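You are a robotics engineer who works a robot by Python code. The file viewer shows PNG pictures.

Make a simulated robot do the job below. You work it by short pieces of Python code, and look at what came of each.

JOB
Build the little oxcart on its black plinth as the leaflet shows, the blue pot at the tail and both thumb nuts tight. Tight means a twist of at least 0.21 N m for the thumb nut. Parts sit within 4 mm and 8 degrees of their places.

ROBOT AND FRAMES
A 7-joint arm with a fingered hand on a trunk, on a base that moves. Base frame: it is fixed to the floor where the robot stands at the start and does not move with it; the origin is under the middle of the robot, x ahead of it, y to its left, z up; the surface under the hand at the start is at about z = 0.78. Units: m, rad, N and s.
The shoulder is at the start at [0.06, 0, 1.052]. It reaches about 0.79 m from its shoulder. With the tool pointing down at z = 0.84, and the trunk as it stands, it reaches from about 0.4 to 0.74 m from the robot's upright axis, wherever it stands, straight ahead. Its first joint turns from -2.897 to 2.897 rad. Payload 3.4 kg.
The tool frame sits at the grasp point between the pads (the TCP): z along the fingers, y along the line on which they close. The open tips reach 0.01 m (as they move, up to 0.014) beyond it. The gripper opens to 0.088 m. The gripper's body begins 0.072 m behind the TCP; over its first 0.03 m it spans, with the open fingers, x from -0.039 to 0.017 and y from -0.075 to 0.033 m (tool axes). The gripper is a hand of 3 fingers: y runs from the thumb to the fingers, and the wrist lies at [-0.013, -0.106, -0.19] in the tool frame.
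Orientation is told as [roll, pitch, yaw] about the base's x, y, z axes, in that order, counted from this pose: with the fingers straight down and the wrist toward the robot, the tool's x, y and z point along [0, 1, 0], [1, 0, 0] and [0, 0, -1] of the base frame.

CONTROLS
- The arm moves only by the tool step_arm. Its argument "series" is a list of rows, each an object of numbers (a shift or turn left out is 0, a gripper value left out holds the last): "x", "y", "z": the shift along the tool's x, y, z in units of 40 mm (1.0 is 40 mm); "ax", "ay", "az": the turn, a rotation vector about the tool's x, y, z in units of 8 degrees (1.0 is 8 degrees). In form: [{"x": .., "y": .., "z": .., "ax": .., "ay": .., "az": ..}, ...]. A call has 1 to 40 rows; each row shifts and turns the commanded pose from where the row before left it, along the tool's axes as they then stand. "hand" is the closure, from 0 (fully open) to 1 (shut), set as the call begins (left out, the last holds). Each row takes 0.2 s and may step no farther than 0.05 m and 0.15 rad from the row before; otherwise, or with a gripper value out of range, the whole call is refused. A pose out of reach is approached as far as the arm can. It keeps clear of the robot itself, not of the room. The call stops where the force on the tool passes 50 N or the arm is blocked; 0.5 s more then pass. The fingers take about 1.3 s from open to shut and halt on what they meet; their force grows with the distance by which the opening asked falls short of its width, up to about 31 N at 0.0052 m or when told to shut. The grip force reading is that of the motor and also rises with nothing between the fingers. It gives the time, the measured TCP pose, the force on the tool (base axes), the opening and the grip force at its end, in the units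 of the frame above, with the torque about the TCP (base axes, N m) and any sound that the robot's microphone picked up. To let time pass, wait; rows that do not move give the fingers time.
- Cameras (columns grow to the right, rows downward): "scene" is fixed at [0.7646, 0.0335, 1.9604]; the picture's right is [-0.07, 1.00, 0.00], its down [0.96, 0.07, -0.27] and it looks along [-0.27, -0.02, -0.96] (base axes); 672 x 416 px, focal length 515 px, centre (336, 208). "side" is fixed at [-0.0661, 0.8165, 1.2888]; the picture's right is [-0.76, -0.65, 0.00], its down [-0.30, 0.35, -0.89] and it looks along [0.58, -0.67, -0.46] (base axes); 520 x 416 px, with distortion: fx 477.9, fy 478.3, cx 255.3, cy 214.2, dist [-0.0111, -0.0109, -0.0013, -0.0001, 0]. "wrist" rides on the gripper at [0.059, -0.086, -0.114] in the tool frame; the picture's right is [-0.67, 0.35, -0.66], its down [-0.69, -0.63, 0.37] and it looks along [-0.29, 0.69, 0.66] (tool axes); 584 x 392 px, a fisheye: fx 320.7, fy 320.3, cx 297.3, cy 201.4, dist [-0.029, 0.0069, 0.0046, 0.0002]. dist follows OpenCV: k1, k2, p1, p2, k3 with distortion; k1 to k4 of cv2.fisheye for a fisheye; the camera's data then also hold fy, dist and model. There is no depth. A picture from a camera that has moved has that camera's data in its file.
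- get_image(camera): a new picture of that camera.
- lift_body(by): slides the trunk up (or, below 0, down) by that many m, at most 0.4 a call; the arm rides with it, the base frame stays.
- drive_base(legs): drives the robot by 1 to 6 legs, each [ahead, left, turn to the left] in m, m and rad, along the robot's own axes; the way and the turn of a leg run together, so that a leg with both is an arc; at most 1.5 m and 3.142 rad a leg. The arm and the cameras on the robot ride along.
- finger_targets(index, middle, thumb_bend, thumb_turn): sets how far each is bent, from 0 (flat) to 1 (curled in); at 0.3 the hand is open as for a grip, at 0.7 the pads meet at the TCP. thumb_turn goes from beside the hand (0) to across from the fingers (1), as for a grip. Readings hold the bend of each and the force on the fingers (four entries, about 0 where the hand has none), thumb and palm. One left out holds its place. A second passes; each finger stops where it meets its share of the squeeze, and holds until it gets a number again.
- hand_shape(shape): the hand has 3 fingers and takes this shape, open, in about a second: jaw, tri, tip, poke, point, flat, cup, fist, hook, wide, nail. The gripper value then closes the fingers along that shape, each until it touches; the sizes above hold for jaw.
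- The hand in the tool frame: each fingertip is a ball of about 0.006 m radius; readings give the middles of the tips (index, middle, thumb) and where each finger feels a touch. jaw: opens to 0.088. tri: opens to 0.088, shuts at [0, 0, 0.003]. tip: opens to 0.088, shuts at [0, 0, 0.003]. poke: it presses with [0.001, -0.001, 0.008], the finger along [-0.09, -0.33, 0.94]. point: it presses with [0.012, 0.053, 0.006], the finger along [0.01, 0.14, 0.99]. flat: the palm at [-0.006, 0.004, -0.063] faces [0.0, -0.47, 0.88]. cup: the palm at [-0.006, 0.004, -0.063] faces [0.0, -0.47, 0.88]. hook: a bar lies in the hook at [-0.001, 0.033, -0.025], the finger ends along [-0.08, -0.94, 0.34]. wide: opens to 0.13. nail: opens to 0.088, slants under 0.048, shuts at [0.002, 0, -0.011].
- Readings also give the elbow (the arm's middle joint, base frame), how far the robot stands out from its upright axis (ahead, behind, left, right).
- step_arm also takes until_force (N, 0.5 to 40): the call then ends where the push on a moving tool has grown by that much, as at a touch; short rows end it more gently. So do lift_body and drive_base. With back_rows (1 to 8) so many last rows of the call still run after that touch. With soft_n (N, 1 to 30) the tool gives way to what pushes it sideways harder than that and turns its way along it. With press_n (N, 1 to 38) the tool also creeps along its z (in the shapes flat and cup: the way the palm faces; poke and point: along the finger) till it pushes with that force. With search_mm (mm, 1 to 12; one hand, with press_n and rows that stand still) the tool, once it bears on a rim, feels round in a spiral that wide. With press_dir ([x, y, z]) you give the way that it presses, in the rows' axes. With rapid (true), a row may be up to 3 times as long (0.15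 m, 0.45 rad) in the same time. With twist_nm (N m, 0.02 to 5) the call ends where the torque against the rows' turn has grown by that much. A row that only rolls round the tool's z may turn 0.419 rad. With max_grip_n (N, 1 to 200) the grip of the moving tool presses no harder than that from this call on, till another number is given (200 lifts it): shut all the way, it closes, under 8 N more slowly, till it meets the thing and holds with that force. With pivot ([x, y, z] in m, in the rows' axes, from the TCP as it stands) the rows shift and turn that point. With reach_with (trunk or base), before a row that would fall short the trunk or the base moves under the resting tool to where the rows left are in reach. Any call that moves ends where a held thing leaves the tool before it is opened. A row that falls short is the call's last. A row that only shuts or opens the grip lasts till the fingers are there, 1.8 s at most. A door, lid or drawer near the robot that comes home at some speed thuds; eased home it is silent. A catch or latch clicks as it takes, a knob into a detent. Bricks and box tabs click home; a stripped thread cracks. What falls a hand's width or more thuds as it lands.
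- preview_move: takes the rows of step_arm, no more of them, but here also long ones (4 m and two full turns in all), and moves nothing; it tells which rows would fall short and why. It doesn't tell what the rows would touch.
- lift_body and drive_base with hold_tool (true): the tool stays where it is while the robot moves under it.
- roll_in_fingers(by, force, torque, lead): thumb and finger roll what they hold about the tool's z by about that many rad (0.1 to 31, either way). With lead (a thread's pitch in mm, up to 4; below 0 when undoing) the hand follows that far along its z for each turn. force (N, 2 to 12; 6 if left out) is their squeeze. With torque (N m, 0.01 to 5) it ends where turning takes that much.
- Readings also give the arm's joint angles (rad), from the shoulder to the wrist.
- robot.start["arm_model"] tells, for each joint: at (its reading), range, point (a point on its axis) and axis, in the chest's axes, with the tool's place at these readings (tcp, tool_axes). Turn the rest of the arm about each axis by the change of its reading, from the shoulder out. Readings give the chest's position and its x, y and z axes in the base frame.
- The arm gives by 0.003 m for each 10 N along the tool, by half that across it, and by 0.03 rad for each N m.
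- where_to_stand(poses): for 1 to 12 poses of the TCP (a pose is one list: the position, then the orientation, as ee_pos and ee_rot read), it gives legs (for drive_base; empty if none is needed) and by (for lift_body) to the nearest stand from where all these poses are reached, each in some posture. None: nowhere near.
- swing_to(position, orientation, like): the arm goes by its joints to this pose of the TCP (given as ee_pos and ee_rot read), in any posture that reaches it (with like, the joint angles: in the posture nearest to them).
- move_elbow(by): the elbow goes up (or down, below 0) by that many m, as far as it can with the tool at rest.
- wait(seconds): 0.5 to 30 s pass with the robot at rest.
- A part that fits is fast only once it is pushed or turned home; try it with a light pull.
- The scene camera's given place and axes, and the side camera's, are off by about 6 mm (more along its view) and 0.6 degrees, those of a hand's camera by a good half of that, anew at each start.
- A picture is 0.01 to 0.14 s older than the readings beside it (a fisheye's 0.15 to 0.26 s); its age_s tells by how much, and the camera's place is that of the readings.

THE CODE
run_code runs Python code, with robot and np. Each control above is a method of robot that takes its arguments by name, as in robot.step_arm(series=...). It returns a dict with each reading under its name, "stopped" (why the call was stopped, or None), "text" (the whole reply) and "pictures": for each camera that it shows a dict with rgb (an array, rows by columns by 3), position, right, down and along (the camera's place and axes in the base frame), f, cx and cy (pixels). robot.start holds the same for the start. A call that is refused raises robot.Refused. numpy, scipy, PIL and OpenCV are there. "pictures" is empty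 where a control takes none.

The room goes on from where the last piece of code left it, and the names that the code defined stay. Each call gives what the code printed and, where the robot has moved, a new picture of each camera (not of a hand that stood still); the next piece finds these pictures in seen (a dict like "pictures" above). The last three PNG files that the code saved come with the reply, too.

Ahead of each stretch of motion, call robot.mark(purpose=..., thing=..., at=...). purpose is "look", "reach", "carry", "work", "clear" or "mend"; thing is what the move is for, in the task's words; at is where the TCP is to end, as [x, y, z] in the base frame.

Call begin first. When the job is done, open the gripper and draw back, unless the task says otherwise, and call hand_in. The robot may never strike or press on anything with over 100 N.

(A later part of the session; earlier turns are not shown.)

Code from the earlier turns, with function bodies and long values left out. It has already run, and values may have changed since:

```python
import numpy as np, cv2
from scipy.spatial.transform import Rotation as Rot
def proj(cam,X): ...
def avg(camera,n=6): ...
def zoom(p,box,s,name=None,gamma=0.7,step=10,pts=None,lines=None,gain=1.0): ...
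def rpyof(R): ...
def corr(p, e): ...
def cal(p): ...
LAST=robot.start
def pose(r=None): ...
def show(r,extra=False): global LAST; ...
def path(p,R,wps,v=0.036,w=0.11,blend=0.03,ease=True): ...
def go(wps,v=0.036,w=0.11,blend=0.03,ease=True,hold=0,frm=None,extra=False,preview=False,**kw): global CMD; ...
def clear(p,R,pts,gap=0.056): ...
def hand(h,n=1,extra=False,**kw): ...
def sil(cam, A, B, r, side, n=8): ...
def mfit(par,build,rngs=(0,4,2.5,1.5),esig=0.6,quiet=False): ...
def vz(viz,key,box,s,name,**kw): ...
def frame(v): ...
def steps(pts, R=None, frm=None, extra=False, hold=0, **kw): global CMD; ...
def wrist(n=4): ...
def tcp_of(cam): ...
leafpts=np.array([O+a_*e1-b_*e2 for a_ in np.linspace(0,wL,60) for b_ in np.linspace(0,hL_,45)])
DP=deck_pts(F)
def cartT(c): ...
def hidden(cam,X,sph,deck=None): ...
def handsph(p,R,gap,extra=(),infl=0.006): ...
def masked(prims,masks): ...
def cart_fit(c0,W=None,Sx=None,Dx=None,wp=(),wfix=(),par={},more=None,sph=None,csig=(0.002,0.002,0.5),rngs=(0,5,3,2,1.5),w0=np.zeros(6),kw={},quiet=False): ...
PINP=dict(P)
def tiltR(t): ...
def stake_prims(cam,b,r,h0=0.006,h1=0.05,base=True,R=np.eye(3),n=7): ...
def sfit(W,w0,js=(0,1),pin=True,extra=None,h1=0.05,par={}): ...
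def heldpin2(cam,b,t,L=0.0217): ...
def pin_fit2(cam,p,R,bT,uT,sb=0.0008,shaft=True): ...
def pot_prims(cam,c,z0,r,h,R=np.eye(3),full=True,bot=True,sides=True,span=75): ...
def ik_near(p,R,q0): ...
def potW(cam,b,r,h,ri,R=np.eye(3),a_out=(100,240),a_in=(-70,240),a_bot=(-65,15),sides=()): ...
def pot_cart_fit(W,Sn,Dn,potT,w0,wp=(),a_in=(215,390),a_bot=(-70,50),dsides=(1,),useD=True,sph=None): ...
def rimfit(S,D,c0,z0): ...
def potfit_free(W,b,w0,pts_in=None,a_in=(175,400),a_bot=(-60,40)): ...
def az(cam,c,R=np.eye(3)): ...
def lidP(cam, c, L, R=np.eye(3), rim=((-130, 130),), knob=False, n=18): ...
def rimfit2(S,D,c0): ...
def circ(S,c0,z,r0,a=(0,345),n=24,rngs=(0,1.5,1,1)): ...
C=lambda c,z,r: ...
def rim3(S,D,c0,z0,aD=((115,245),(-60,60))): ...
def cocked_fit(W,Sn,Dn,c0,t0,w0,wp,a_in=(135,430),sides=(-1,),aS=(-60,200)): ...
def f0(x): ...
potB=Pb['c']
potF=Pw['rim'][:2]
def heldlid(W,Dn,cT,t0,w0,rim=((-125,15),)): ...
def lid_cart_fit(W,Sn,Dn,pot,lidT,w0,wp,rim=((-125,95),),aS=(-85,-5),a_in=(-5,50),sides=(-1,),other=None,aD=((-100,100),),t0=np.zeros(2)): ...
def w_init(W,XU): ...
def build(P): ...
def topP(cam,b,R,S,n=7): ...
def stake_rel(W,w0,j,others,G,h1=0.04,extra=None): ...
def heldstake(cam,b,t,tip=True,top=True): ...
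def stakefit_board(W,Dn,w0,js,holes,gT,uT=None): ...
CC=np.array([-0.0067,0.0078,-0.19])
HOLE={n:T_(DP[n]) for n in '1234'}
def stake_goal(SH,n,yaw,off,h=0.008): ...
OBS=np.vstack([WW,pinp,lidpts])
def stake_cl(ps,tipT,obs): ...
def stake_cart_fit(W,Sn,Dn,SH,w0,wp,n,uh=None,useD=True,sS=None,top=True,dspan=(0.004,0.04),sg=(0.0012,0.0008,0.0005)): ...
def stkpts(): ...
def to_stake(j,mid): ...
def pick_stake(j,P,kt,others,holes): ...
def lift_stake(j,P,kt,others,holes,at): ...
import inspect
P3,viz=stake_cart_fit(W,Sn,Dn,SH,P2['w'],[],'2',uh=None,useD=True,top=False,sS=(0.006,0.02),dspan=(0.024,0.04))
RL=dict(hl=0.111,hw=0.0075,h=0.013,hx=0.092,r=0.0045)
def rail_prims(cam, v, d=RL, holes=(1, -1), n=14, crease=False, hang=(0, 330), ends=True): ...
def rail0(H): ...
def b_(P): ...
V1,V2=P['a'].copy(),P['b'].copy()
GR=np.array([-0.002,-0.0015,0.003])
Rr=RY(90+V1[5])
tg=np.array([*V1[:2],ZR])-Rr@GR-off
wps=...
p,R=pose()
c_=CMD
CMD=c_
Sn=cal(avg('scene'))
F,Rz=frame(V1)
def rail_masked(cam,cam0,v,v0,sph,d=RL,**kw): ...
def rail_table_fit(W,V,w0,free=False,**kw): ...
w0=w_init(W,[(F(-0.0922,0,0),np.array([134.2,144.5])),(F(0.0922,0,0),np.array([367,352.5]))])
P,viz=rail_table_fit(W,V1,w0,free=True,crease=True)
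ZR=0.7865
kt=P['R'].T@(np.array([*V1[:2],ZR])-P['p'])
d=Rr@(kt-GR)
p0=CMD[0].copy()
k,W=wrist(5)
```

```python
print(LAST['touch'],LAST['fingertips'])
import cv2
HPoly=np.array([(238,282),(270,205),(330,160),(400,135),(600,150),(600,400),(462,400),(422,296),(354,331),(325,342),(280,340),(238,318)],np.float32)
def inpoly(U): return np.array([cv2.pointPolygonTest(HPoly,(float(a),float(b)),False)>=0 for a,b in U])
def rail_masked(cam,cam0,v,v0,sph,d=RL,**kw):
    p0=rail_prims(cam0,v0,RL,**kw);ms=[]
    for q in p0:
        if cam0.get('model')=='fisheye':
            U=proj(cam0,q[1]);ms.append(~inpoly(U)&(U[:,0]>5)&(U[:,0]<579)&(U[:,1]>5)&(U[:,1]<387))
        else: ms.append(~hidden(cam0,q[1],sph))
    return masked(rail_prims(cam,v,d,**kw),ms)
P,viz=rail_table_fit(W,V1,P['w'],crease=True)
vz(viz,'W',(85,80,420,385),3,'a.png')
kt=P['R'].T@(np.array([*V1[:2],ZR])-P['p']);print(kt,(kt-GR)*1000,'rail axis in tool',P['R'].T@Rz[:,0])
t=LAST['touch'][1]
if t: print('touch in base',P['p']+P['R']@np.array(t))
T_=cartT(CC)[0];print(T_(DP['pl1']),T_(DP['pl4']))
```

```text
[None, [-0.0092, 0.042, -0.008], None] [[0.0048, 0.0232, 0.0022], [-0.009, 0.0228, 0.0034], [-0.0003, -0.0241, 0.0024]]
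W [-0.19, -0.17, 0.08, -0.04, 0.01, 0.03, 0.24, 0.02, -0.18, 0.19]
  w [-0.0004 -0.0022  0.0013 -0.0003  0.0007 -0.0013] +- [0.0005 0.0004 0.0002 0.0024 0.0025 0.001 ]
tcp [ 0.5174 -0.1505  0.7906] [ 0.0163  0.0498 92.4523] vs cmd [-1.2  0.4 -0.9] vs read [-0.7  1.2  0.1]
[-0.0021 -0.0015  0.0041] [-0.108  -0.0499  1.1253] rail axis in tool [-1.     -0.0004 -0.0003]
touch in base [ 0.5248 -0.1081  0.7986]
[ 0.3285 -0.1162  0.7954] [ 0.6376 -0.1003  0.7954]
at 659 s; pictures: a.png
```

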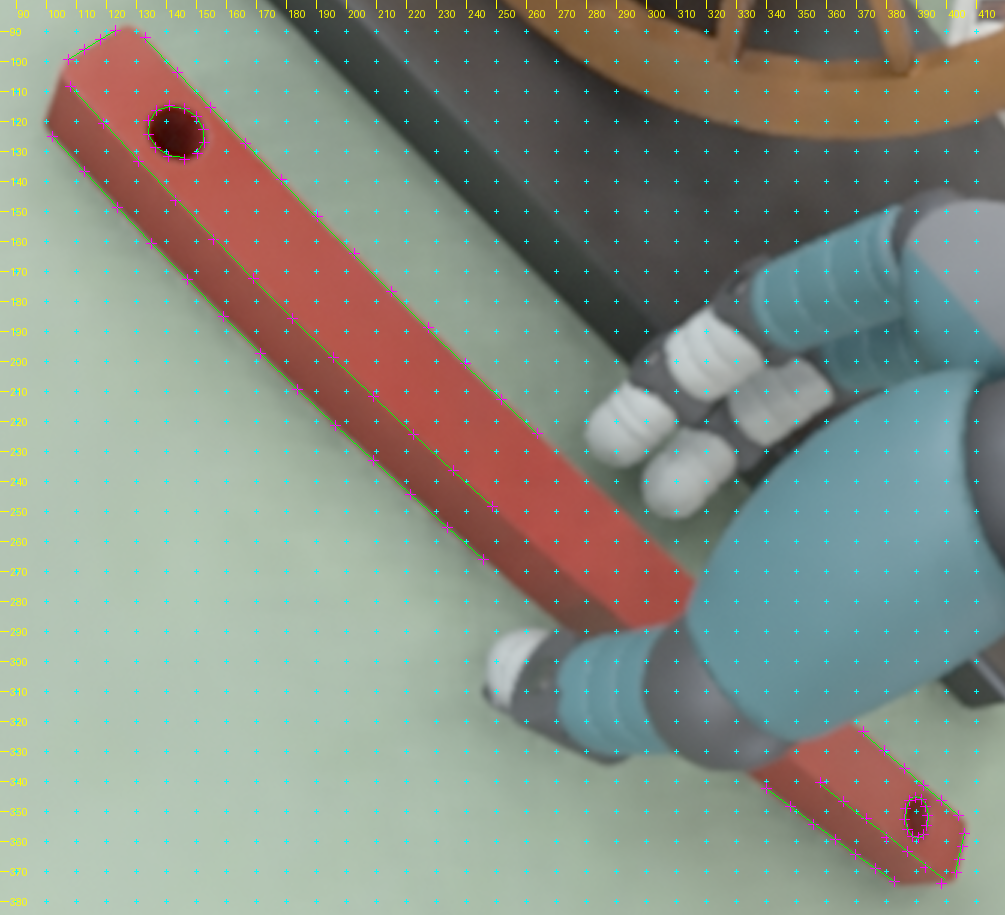

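```python
hand(1.0,n=2,max_grip_n=14);print(LAST['fingertips'],LAST.get('touch'),LAST['finger forces'])
ff=LAST['finger forces']
assert 0.011<LAST['finger_gap']<0.019 and min(ff[0],ff[1],ff[4])>1.5
mR=(HOLE['1']+HOLE['3'])/2
robot.mark(purpose='carry',thing='red rail',at=[float(mR[0]),float(mR[1]),0.975])
p0=CMD[0].copy();steps([p0+[0,-0.15*z,z] for z in (0.003,0.009,0.018,0.03)],hold=2)
k,W=wrist(6);print(k,LAST['fingertips'],LAST.get('touch'),LAST['finger forces']);Sn=cal(avg('scene'))
zoom(W,(0,0,584,392),2,'a.png');zoom(Sn,(235,175,305,295),8,'b.png')
```

```text
t 660.2 stop None pos [0.5188, -0.1518, 0.7912] rpy [ 0.17 -0.11 92.48] F [-0.6, 1.2, 2.4] T [0.02, 0.0, -0.03] gap 0.0106 grip 2.4 q [-2.13 -1.37 -2.11  1.14 -0.46  1.3  -1.85]
[[0.0053, 0.0108, 0.0039], [-0.009, 0.011, 0.0023], [0.0, -0.0152, 0.0022]] [[0.0078, 0.0107, 0.0091], [-0.0091, 0.0061, 0.0024], [0.0, -0.0096, 0.0029]] [3.9, 0.6, 0.0, 0.0, 1.6, 0.0]
Traceback (most recent call last):
  File "code273", line 3, in <module>
    assert 0.011<LAST['finger_gap']<0.019 and min(ff[0],ff[1],ff[4])>1.5
           ^^^^^^^^^^^^^^^^^^^^^^^^^^^^^^^^^^^^^^^^^^^^^^^^^^^^^^^^^^^^^
AssertionError
at 660 s; pictures: scene, wrist, side
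```

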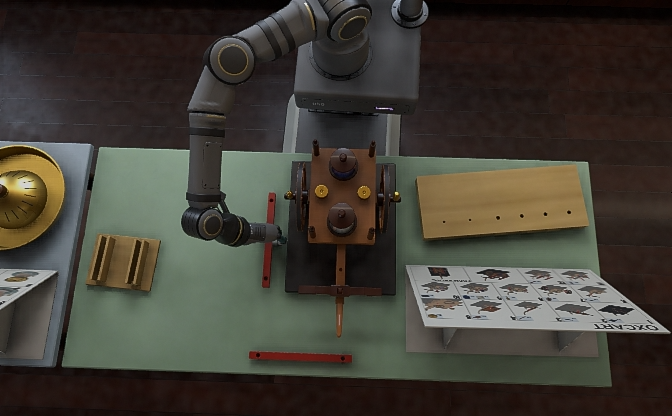

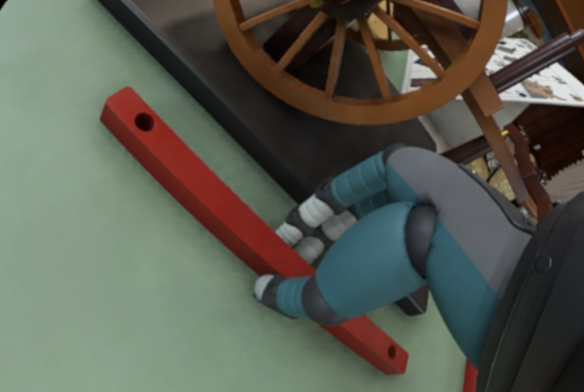

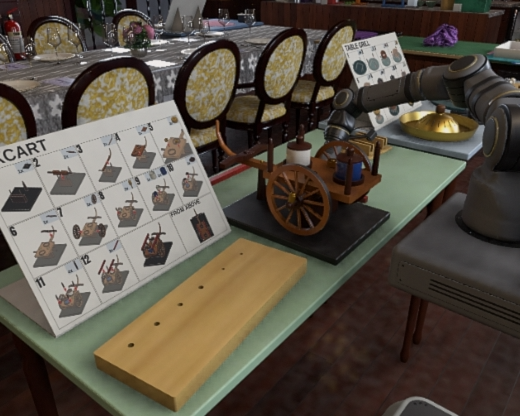

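```python
p0=CMD[0].copy();steps([p0+[0,0,0.0012]],hold=3,hand=1.0,max_grip_n=14);print(LAST['fingertips'],LAST.get('touch'),LAST['finger forces'])
```

```text
t 661.1 stop None pos [0.5187, -0.1523, 0.7909] rpy [ 0.17 -0.06 92.48] F [0.6, 0.7, 1.3] T [0.0, 0.05, 0.02] gap 0.0101 grip 14.2 q [-2.13 -1.37 -2.11  1.14 -0.46  1.3  -1.85]
  err mm [ 0.  -1.5 -1.8] ff [10.3, 3.8, 0.0, 0.0, 13.1, 0.1] meanF [0.22, 0.1, 1.52]
[[0.0048, 0.0083, 0.004], [-0.0096, 0.0107, 0.0026], [0.0004, -0.0143, 0.0017]] [[0.0042, 0.0067, 0.0049], [-0.01, 0.0058, 0.0028], [0.0005, -0.01, 0.0013]] [10.3, 3.8, 0.0, 0.0, 13.1, 0.1]
at 661 s; pictures: scene, wrist, side
```

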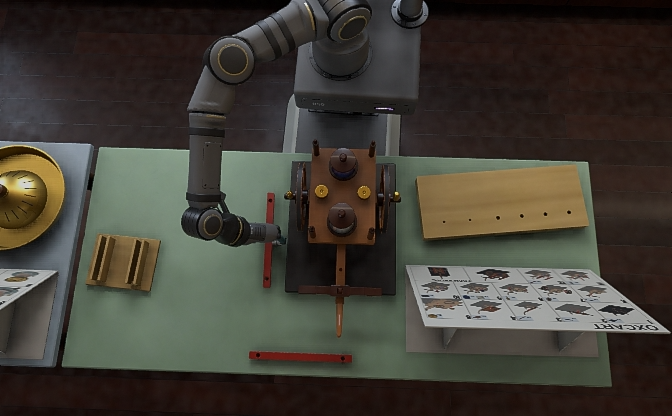

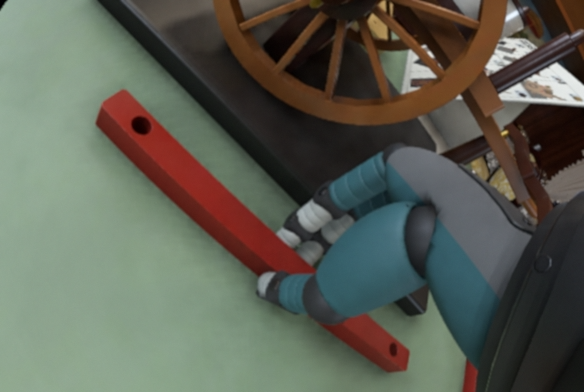

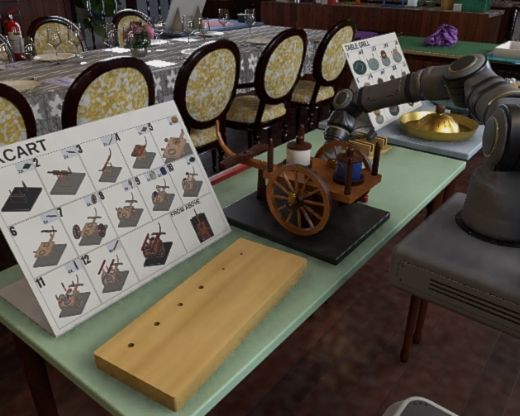

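```python
mR=(HOLE['1']+HOLE['3'])/2
robot.mark(purpose='carry',thing='red rail',at=[float(mR[0]),float(mR[1]),0.975])
p0=CMD[0].copy();steps([p0+[0,-0.15*z,z] for z in (0.003,0.009,0.02,0.033,0.04)],hold=2)
k,W=wrist(6);print(k,LAST['fingertips'],LAST.get('touch'),LAST['finger forces']);Sn=cal(avg('scene'))
zoom(W,(0,0,584,392),2,'a.png');zoom(Sn,(235,175,305,295),8,'b.png')
```

```text
t 662.6 stop None pos [0.5175, -0.156, 0.8299] rpy [ 0.17 -0.06 92.48] F [0.1, -1.1, -0.7] T [-0.01, 0.02, 0.02] gap 0.0101 grip 14.1 q [-2.1  -1.3  -2.07  1.16 -0.44  1.36 -1.82]
  err mm [-1.2  0.8 -2.8] ff [8.9, 4.0, 0.0, 0.1, 13.3, 0.0] meanF [0.02, -0.02, -0.09]
W143 [[0.0048, 0.0083, 0.004], [-0.0096, 0.0107, 0.0026], [0.0004, -0.0143, 0.0017]] [[0.0056, 0.0061, 0.0049], [-0.0103, 0.0057, 0.002], [0.0004, -0.0105, 0.0023]] [8.9, 4.0, 0.0, 0.1, 13.3, 0.0]
at 663 s; pictures: scene, wrist, side, a.png, b.png
```

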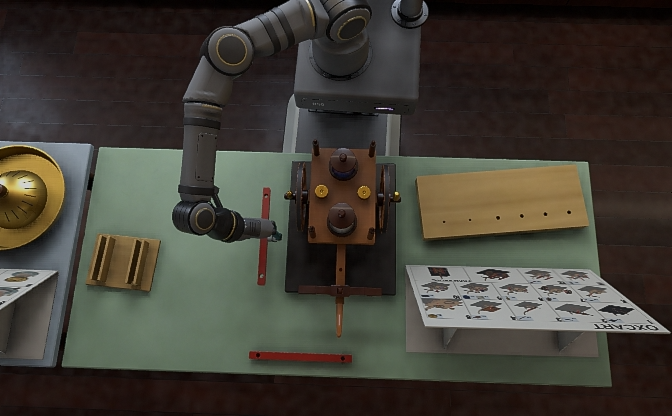

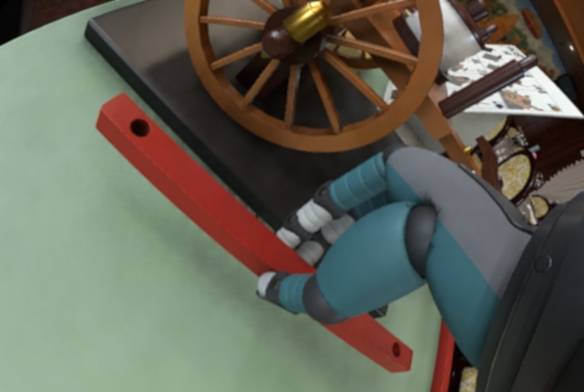

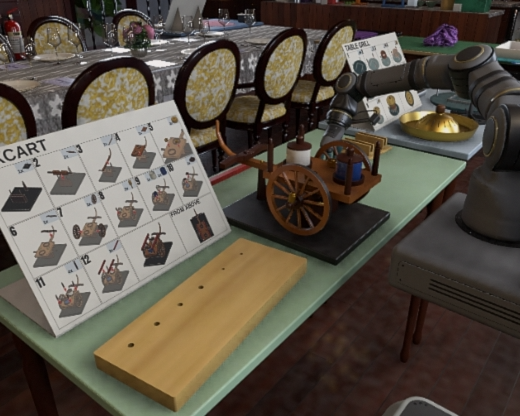

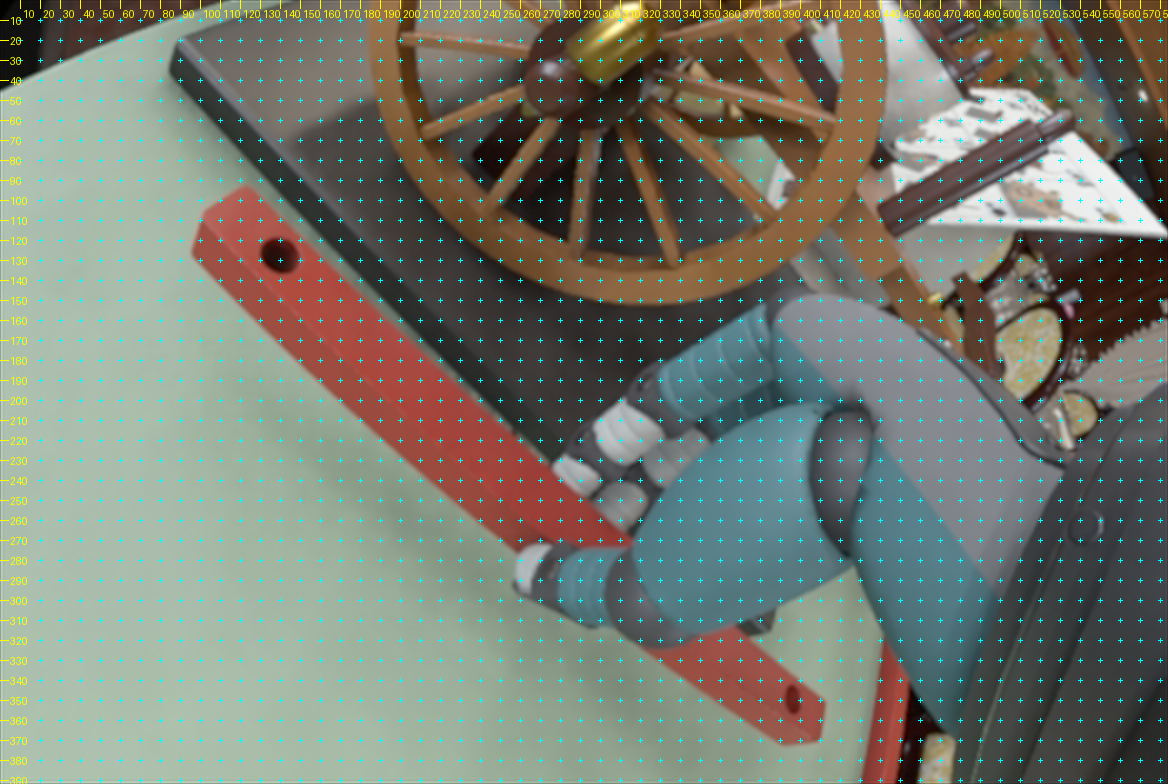

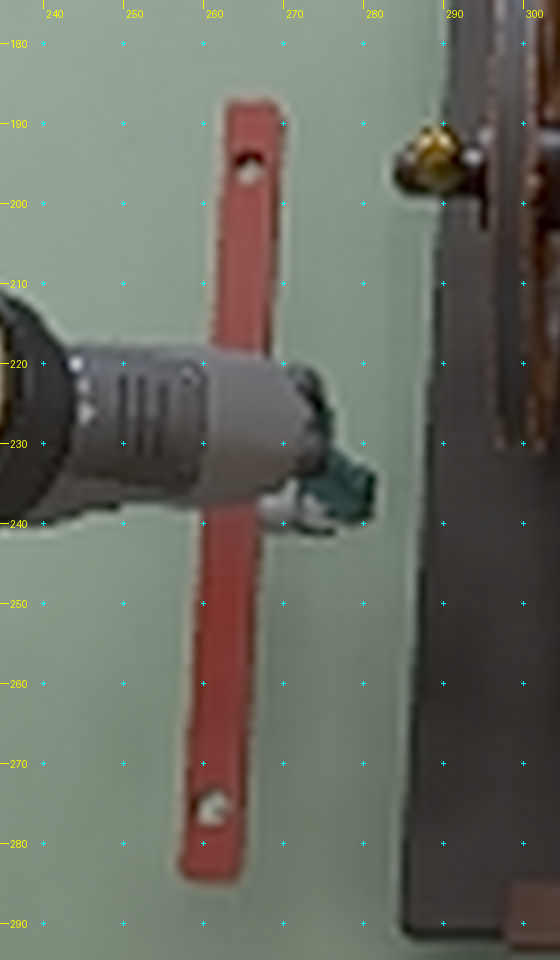

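```python
HPoly=np.array([(250,268),(272,225),(310,185),(400,135),(600,150),(600,400),(462,400),(422,296),(372,312),(335,330),(290,320),(250,302)],np.float32)
def pose6(o,R): return np.r_[o,Rot.from_matrix(R).as_euler('xyz',degrees=True)]
def rail_world(P,W):
    pw,Rw_=tcp_of(corr(W,P['w']));Rr_=Rw_@RT0@Rot.from_rotvec(np.radians(P['a'])).as_matrix();return pose6(pw+Rw_@P['g'],Rr_)
RT0=np.diag([-1.,1,-1])  # rail axes in the tool
def rail_fit(W,Sn,Dn,g0,a0,w0,sg=0.002,sa=(4,2,2),stakes=(),useS=True,useD=False,crease=True,wp=(),cart=True,sr={}):
    p,R=pose();P0=dict(w=w0,g=g0,a=a0);v0=rail_world(P0,W);c0=corr(W,w0);F0,Rr0=frame(v0)
    pw,Rw_=tcp_of(c0);sphH=handsph(pw,Rw_,0.016,infl=0.003)
    railsph=[(F0(x,0,-0.007),0.012) for x in np.arange(-0.108,0.11,0.008)]
    ex=[(np.array([*c,z]),0.028) for c in (potB,potF) for z in (0.925,0.945)]+railsph+[(HOLE[n]+[0,0,z],0.007) for n in '1234' for z in np.arange(0.005,0.075,0.008)]+RAILS_ON
    sph=handsph(pw,Rw_,0.016,extra=ex,infl=0.003)
    def sprims(cam,P,n,hs):
        T,_=cartT(P['c']);b=T(DP[n])+np.r_[P['d'+n],0];Rt=tiltR(P['t'+n]);u=Rt[:,2]
        return [sil(cam,b+hs[0]*u,b+hs[1]*u,PINP['rs'],s,8) for s in hs[2:] or (1,-1)]
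    def more(k,cam,P):
        v=rail_world(P,W);o=[]
        if k=='W': o+=rail_masked(cam,c0,v,v0,sphH,crease=crease)
        elif k=='S' and useS:
            v=v+np.r_[P['ds'],0,0,0];o+=rail_masked(cam,cam,v,v0,sphH,holes=())
        elif k=='D' and useD:
            v=v+np.r_[P['dd'],0,0,0];o+=rail_masked(cam,cam,v,v0,sphH,holes=(),ends=False)
        for n in stakes:
            if (k,n) in sr: o+=sprims(cam,P,n,sr[k,n])
        return o
    par=dict(g=(g0,sg),a=(a0,np.array(sa)),ds=(np.zeros(3),0.0005),dd=(np.zeros(3),0.0005))
    for n in stakes: par['d'+n]=(np.zeros(2),0.0004);par['t'+n]=(np.zeros(2),0.25)
    P,viz=cart_fit(CC,W,Sn,Dn,wp=wp,par=par,more=more,sph=sph,csig=(0.0003,0.0003,0.12),w0=w0,kw=dict(spin=False),rngs=(4,3,2,1.5,1.2))
    P['v']=rail_world(P,W);print('rail',np.round(P['v'],4))
    F,Rr_=frame(P['v']);T,_=cartT(P['c'])
    P['hb']=[F(s*RL['hx'],0,-RL['h']) for s in (-1,1)]
    if stakes:
        P['tops']=[T(DP[n])+np.r_[P['d'+n],0]+0.073*tiltR(P['t'+n])[:,2] for n in stakes]
        for a,b in zip(P['hb'],P['tops']): print('hole bottom',a,'stake top',b,'to go',np.round((b-a)*1000,1))
    return P,viz
RAILS_ON=[]
Dn=cal(avg('side'))
PR,viz=rail_fit(W,Sn,Dn,np.array([-0.002,-0.002,-0.003]),np.array([0,0,0.8]),P['w'])
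vz(viz,'W',(70,0,420,385),3,'a.png');vz(viz,'S',(235,175,305,295),8,'b.png')
```

```text
W [0.73, 0.23, -0.29, 0.32, -0.57, -0.48, -0.26, 0.02, 0.09, 0.18, 0.17, -0.18, 0.19, 0.12, 0.02, 0.09]
S [-0.04, 0.06, 0.16, -0.14, 0.18, -0.3, 0.28, -0.85, -0.69, -0.71, 0.06, 0.07, -0.08, -0.06, -0.56, -0.11]
D [-0.16, -0.37, -0.28, 0.66, -0.4, 0.05, 0.01, -0.0]
  c [-0.0068  0.0079 -0.226 ] +- [0.0002 0.0001 0.082 ]
  g [-0.0022 -0.002  -0.0036] +- [0.0002 0.0001 0.0002]
  a [-0.5357 -1.4178  1.2123] +- [0.409  0.1562 0.1105]
  ds [-0.0007  0.      0.0001] +- [0.0004 0.0005 0.0005]
  dd [0. 0. 0.] +- [0.0005 0.0005 0.0005]
  w [-0.0002 -0.002   0.0022 -0.0059  0.0046 -0.0051] +- [0.0006 0.0006 0.0004 0.0021 0.0018 0.0019]
tcp [ 0.5189 -0.1556  0.8292] [-0.41  0.17 92.36] vs cmd [ 0.2  1.2 -3.5] vs read [ 1.4  0.4 -0.7]
rail [ 0.5211 -0.1575  0.8328 -0.7332 -1.8205  3.5839]
at 663 s; pictures: a.png, b.png
```

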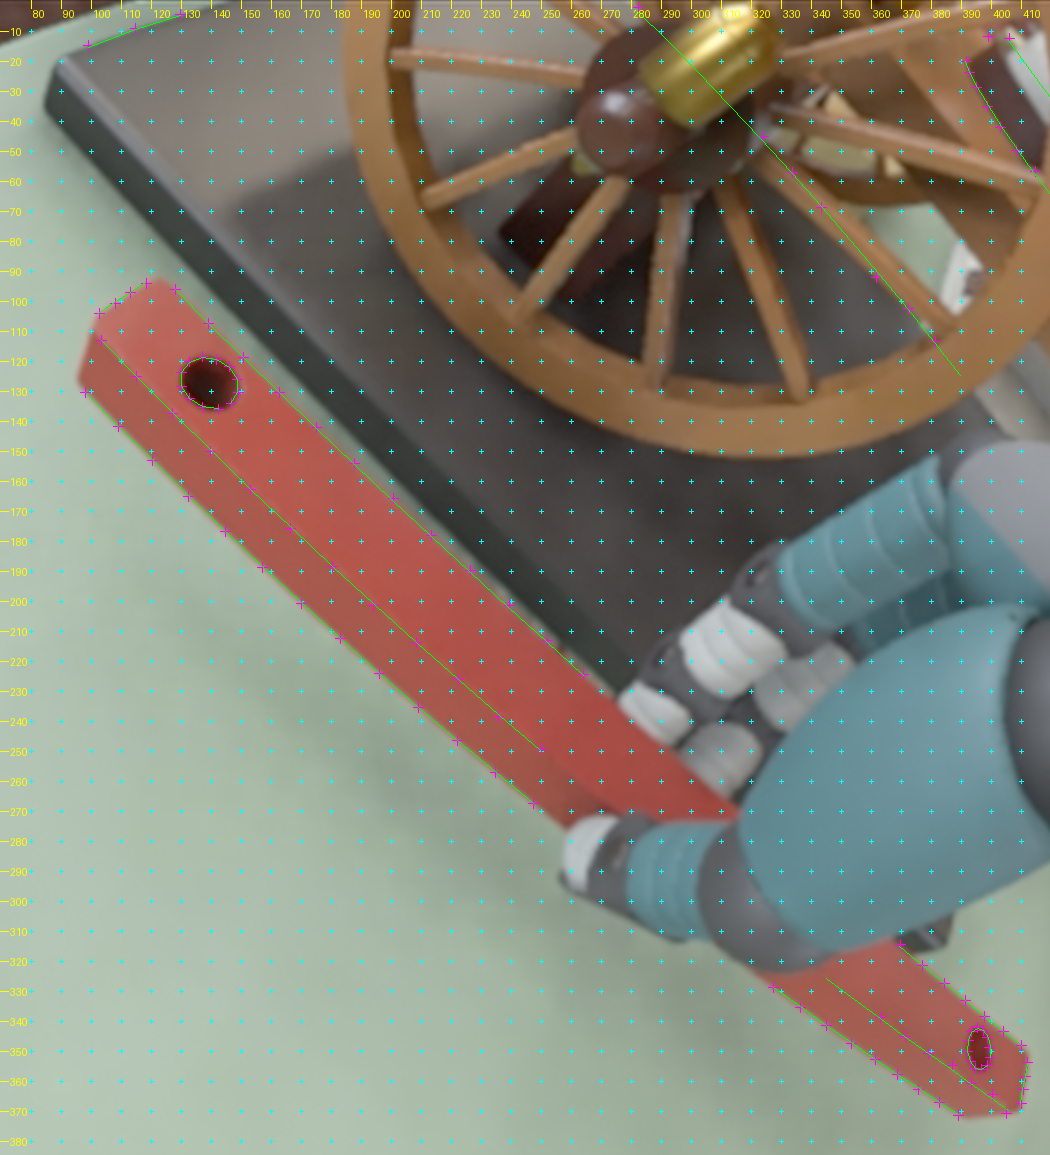

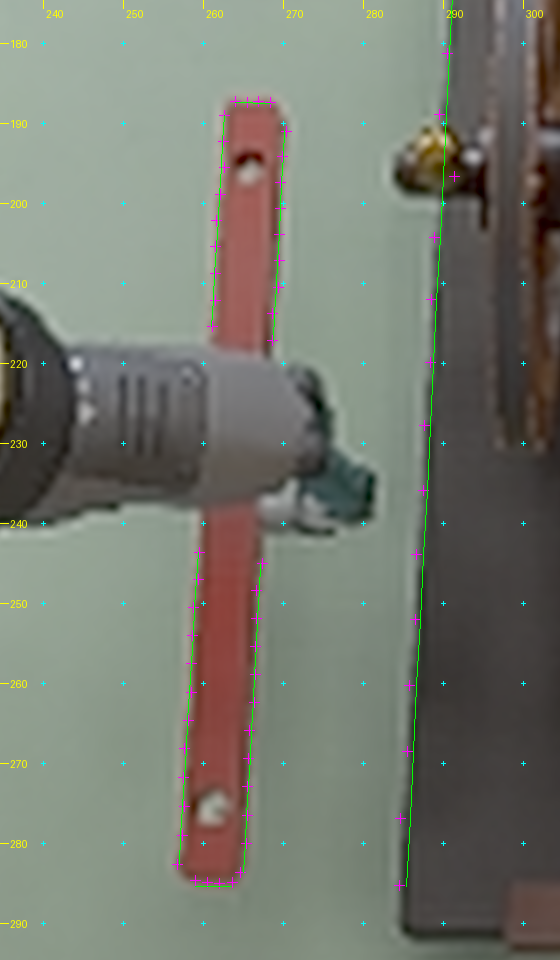

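```python
def rail_goal(PR,na,nb,h,off):
    m=(HOLE[na]+HOLE[nb])/2;e=HOLE[nb]-HOLE[na];Rw=Rot.from_euler('z',np.arctan2(e[1],e[0])).as_matrix()
    Rt=Rw@(RT0@Rot.from_rotvec(np.radians(PR['a'])).as_matrix()).T
    return m+[0,0,0.073+h+RL['h']]-Rt@PR['g']-off,Rt
def rail_cl(ps,PR,obs):
    Rr_=RT0@Rot.from_rotvec(np.radians(PR['a'])).as_matrix()
    X=np.array([PR['g']+Rr_@[x,0,-0.007] for x in np.arange(-0.108,0.11,0.006)])
    return [round(np.linalg.norm((p+X@R.T)[:,None]-obs[None],axis=2).min()*1000-10) for p,R in ps]
T_=cartT(CC)[0]
yk=np.array([[0.638-0.05*y,0.0226+y,z] for y in np.arange(-0.09,0.091,0.01) for z in (0.895,0.908)])
horn=np.array([np.array([0.64,0.0226,0.895])*(1-t)+np.array([0.727,0.027,0.966])*t for t in np.linspace(0,1,14)])
deckp=np.array([T_(np.array(DP['1'])+[a,b,0]) for a in np.arange(-0.012,0.2,0.012) for b in np.arange(-0.01,0.14,0.012)])
obs=np.vstack([OBS,stkpts(),leafpts,yk,horn,deckp])
hv,Rn=rail_goal(PR,'1','3',0.007,np.array([-0.0005,0.0012,-0.001]));print(hv,np.degrees(rpyof(Rn)))
p,R=CMD
wps=[(np.array([0.51,-0.157,0.94]),R),(np.array([0.475,-0.125,1.015]),Rn),(hv+[0,0,0.02],Rn),(hv,Rn)]
ps=path(p,R,wps,0.03,0.11,0.025,True)
print([float(clear(a,b,obs,0.016)[0]) for a,b in ps]);print(rail_cl(ps,PR,obs))
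go(wps+[(hv-[0,0,0.022],Rn)],preview=True,v=0.03,blend=0.025);
zoom(Sn,(280,270,400,345),8,'a.png',pts=proj(Sn,np.vstack([yk[1::2],horn])));zoom(Dn,(200,100,320,200),8,'b.png',gamma=0.7,pts=proj(Dn,np.vstack([yk[1::2],horn])))
```

```text
[ 0.4346 -0.0467  0.9953] [ 1.4234 -0.5206 91.1144]
[41.0, 43.6, 47.0, 50.3, 51.2, 51.5, 56.2, 59.2, 56.6, 54.2, 46.6, 35.7]
[65, 55, 51, 53, 60, 59, 59, 59, 48, 31, 17, 6]
12 every row is in reach
fingertips at the last pose, as now bent (base frame): [[0.429, -0.038, 0.967], [0.444, -0.037, 0.968], [0.434, -0.061, 0.969]]
at 663 s; pictures: scene, wrist, side, a.png, b.png
```

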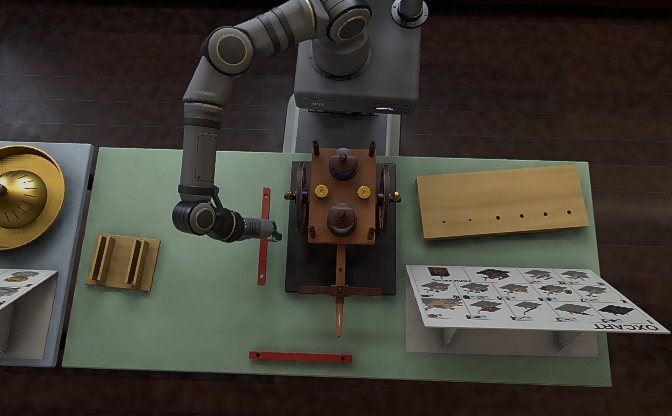

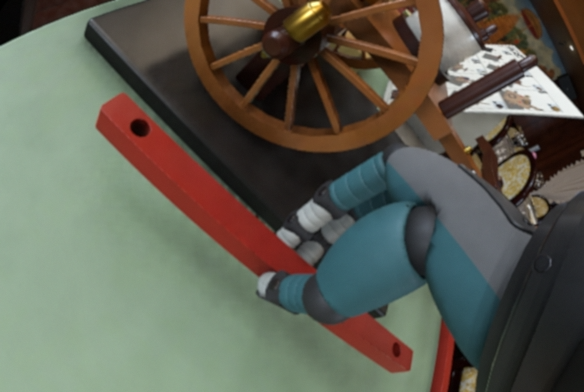

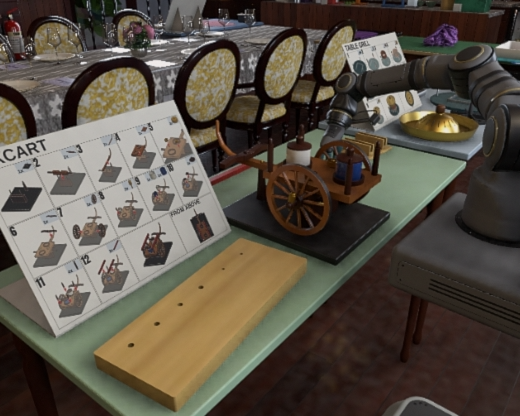

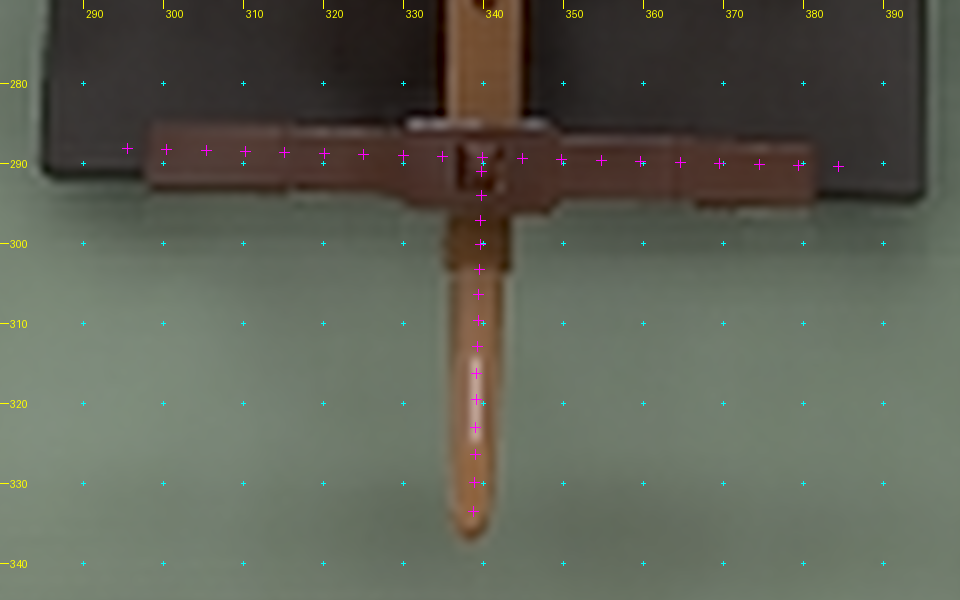

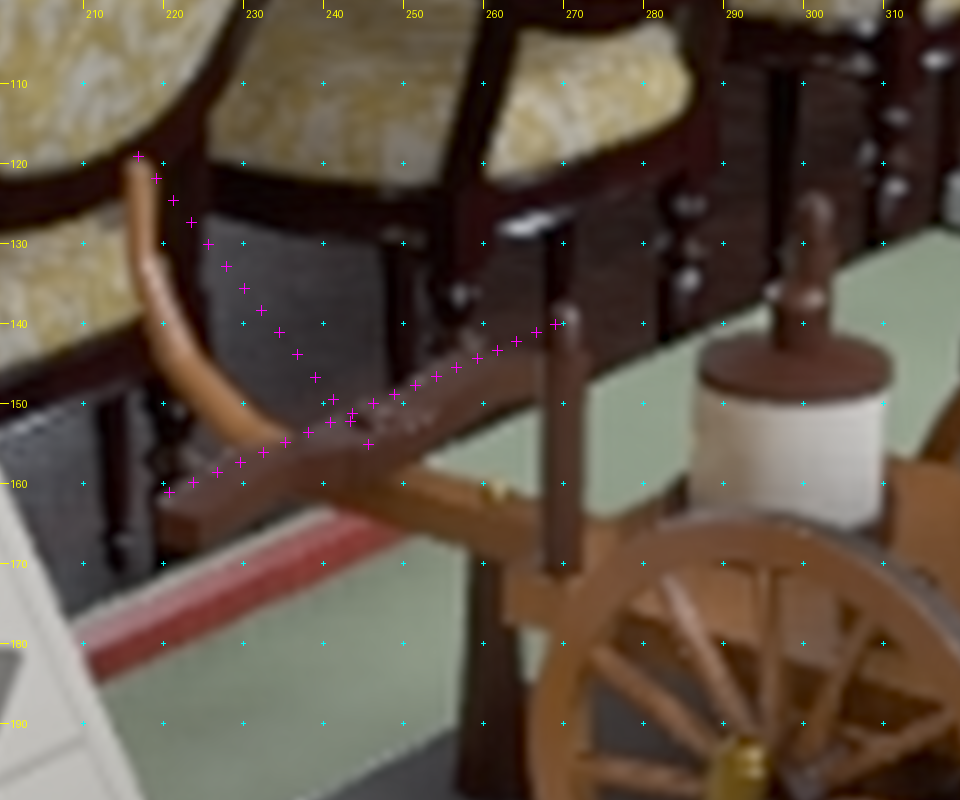

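```python
go(wps,v=0.03,blend=0.025,hold=2)
k,W=wrist(6);print(k,LAST['fingertips'],LAST.get('touch'),LAST['finger forces']);Sn=cal(avg('scene'));Dn=cal(avg('side'))
c=corr(W,PR['w'])
zoom(W,(0,0,584,392),2,'a.png',pts=proj(c,np.array([HOLE[n]+[0,0,z] for n in '1234' for z in (0,0.073)])));zoom(Sn,(290,125,390,255),7,'b.png');zoom(Dn,(280,100,400,200),8,'c.png',gamma=0.7)
```

```text
t 665.5 stop None pos [0.4346, -0.047, 0.9933] rpy [ 1.26 -0.57 90.99] F [0.4, 0.2, -0.8] T [0.01, -0.01, -0.01] gap 0.0104 grip 14.0 q [-1.75 -0.78 -1.72  1.76 -0.12  1.28 -1.55]
  rows 14 err mm [-0.  -0.3 -2. ] deg [ 0.06 -0.16 -0.13]
W144 [[0.0036, 0.0082, 0.0042], [-0.0091, 0.0101, 0.0036], [0.0004, -0.0143, 0.0017]] [[0.004, 0.0059, 0.0047], [-0.0087, 0.0062, 0.0025], [-0.0003, -0.0109, 0.002]] [10.1, 3.3, 0.1, 0.0, 13.5, 0.0]
at 666 s; pictures: scene, wrist, side, a.png, b.png, c.png
```

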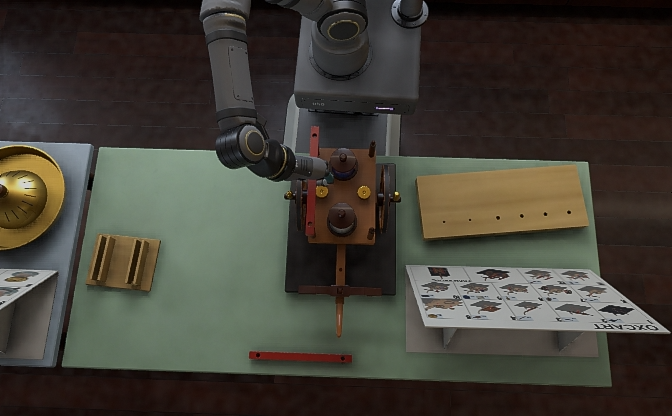

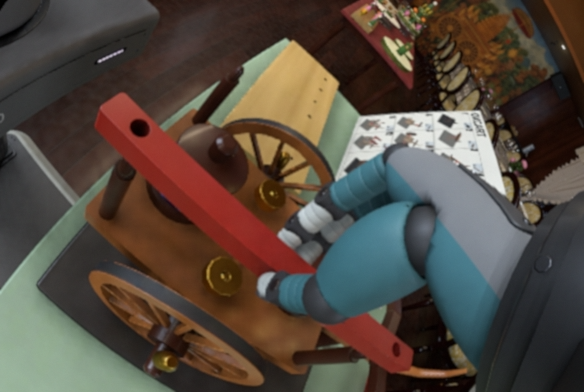

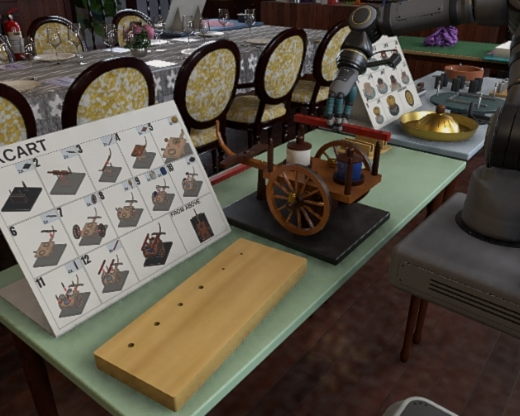

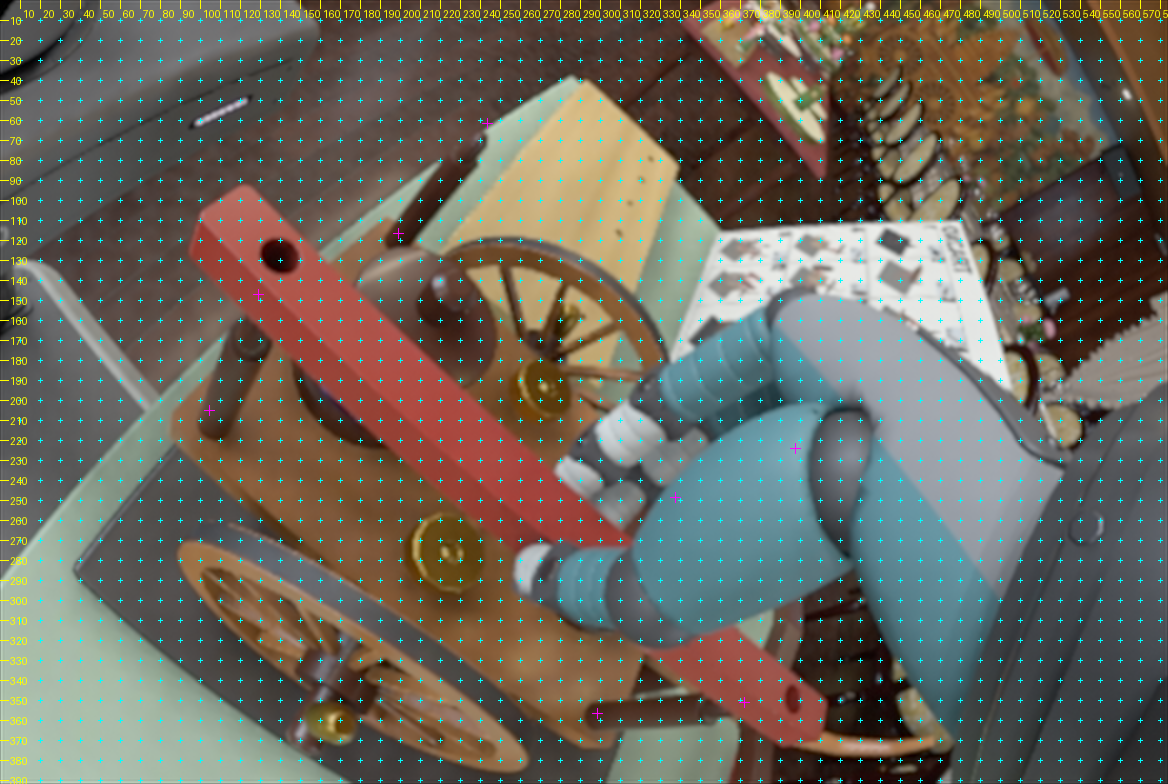

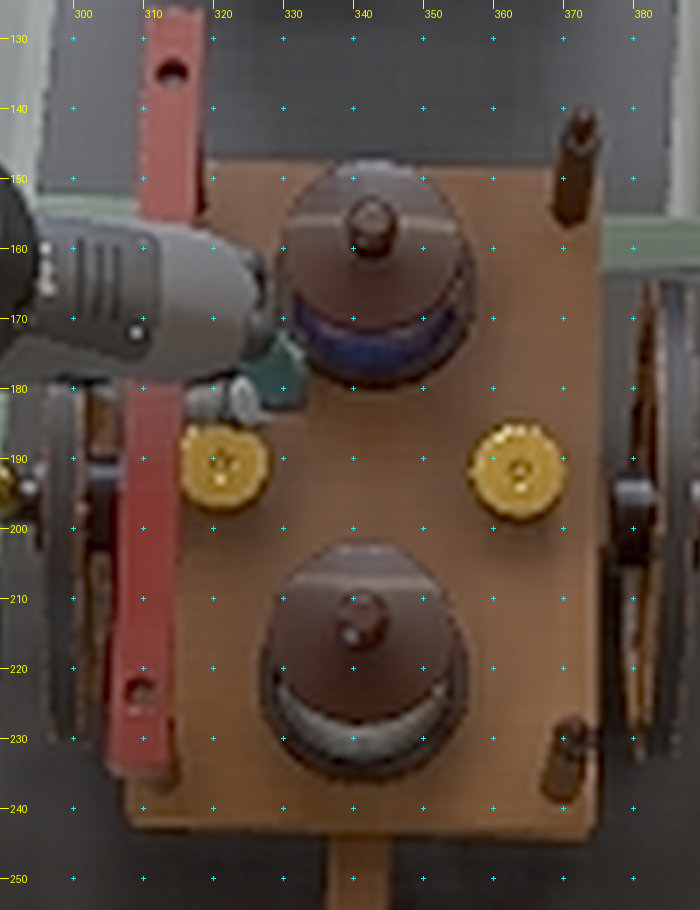

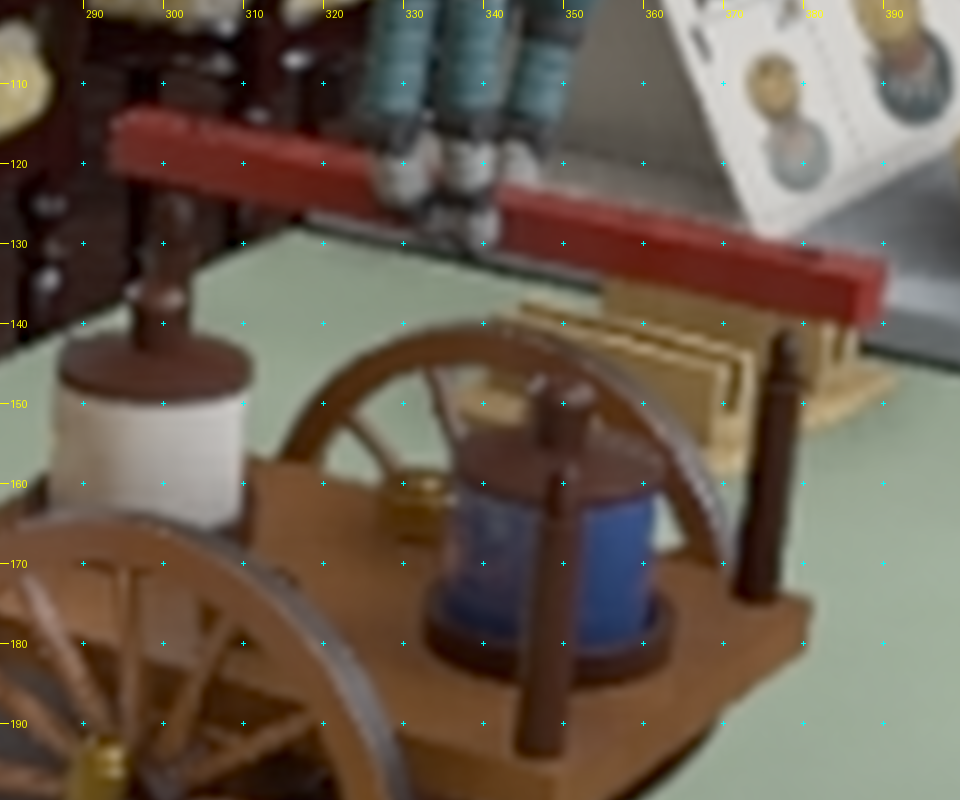

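```python
w0=w_init(W,[(HOLE['1'],np.array([108.5,211.5])),(HOLE['3'],np.array([299,358])),(HOLE['2'],np.array([200,118.5]))])
src=inspect.getsource(rail_fit).replace("return [sil(cam,b+hs[0]*u,b+hs[1]*u,PINP['rs'],s,8) for s in hs[2:] or (1,-1)]","return [sil(cam,b+hs[0]*u,b+hs[1]*u,PINP['rs'],s,8) for s in hs[2:] or (1,-1)]+(lid_prims(cam,b,PINP['rs'],-55,55,5) if cam.get('model')=='fisheye' else [])")
exec(src)
SR={('W','1'):(0.006,0.048),('W','3'):(0.006,0.05),('D','1'):(0.02,0.055)}
P,viz=rail_fit(W,Sn,Dn,PR['g'],PR['a'],w0,sg=0.001,sa=(1.5,1,1),stakes=('1','3'),useD=True,sr=SR)
vz(viz,'W',(20,60,420,390),3,'a.png');vz(viz,'S',(290,120,390,255),7,'b.png');vz(viz,'D',(280,100,400,200),8,'c.png')
```

```text
W [0.46, -0.45, 0.29, 0.07, -0.44, -0.22, -0.64, -0.62, 0.39, 0.12, 0.45, 0.27, 0.64, -0.28, -0.04, 0.11, 0.15, -0.12, 0.03, -0.31, 0.1, 0.07]
S [-0.03, 0.01, -0.11, 0.04, -0.22, 0.08, -0.67, -0.47, -0.81, 0.18, 0.09, -0.07, -0.01, 0.45, -0.15]
D [-0.24, -0.37, -0.37, 0.68, -0.42, 0.07, -0.05, 0.03, -0.16, -0.18, -0.29, 0.06, -0.07, 0.04]
  c [-0.0066  0.0079 -0.1205] +- [0.0002 0.0002 0.0791]
  g [-0.0024 -0.0022 -0.0039] +- [0.0001 0.0001 0.0002]
  a [-1.397  -1.1836  1.4322] +- [0.3948 0.1129 0.0833]
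  ds [ 0.0005 -0.0001 -0.0001] +- [0.0004 0.0003 0.0005]
  dd [-0.      0.0005 -0.0016] +- [0.0005 0.0005 0.0003]
  d1 [0.0009 0.0002] +- [0.0002 0.0002]
  t1 [0.0034 0.0361] +- [0.2416 0.2059]
  d3 [-0.0006  0.0007] +- [0.0003 0.0003]
  t3 [-0.0596 -0.0206] +- [0.2244 0.241 ]
  w [ 0.0005 -0.0041 -0.0003 -0.0013  0.0061 -0.0021] +- [0.0005 0.0005 0.0003 0.0019 0.002  0.0015]
tcp [ 0.4328 -0.0455  0.9949] [ 1.24 -0.73 90.97] vs cmd [-1.8  1.2 -0.4] vs read [-1.8  1.5  1.6]
rail [ 0.4353 -0.0478  0.9987 -0.6531  0.0569  2.4138]
hole bottom [ 0.3432 -0.0518  0.985 ] stake top [ 0.3455 -0.051   0.977 ] to go [ 2.3  0.8 -8. ]
hole bottom [ 0.5274 -0.0441  0.9848] stake top [ 0.528  -0.0427  0.977 ] to go [ 0.6  1.4 -7.8]
at 666 s; pictures: a.png, b.png, c.png
```

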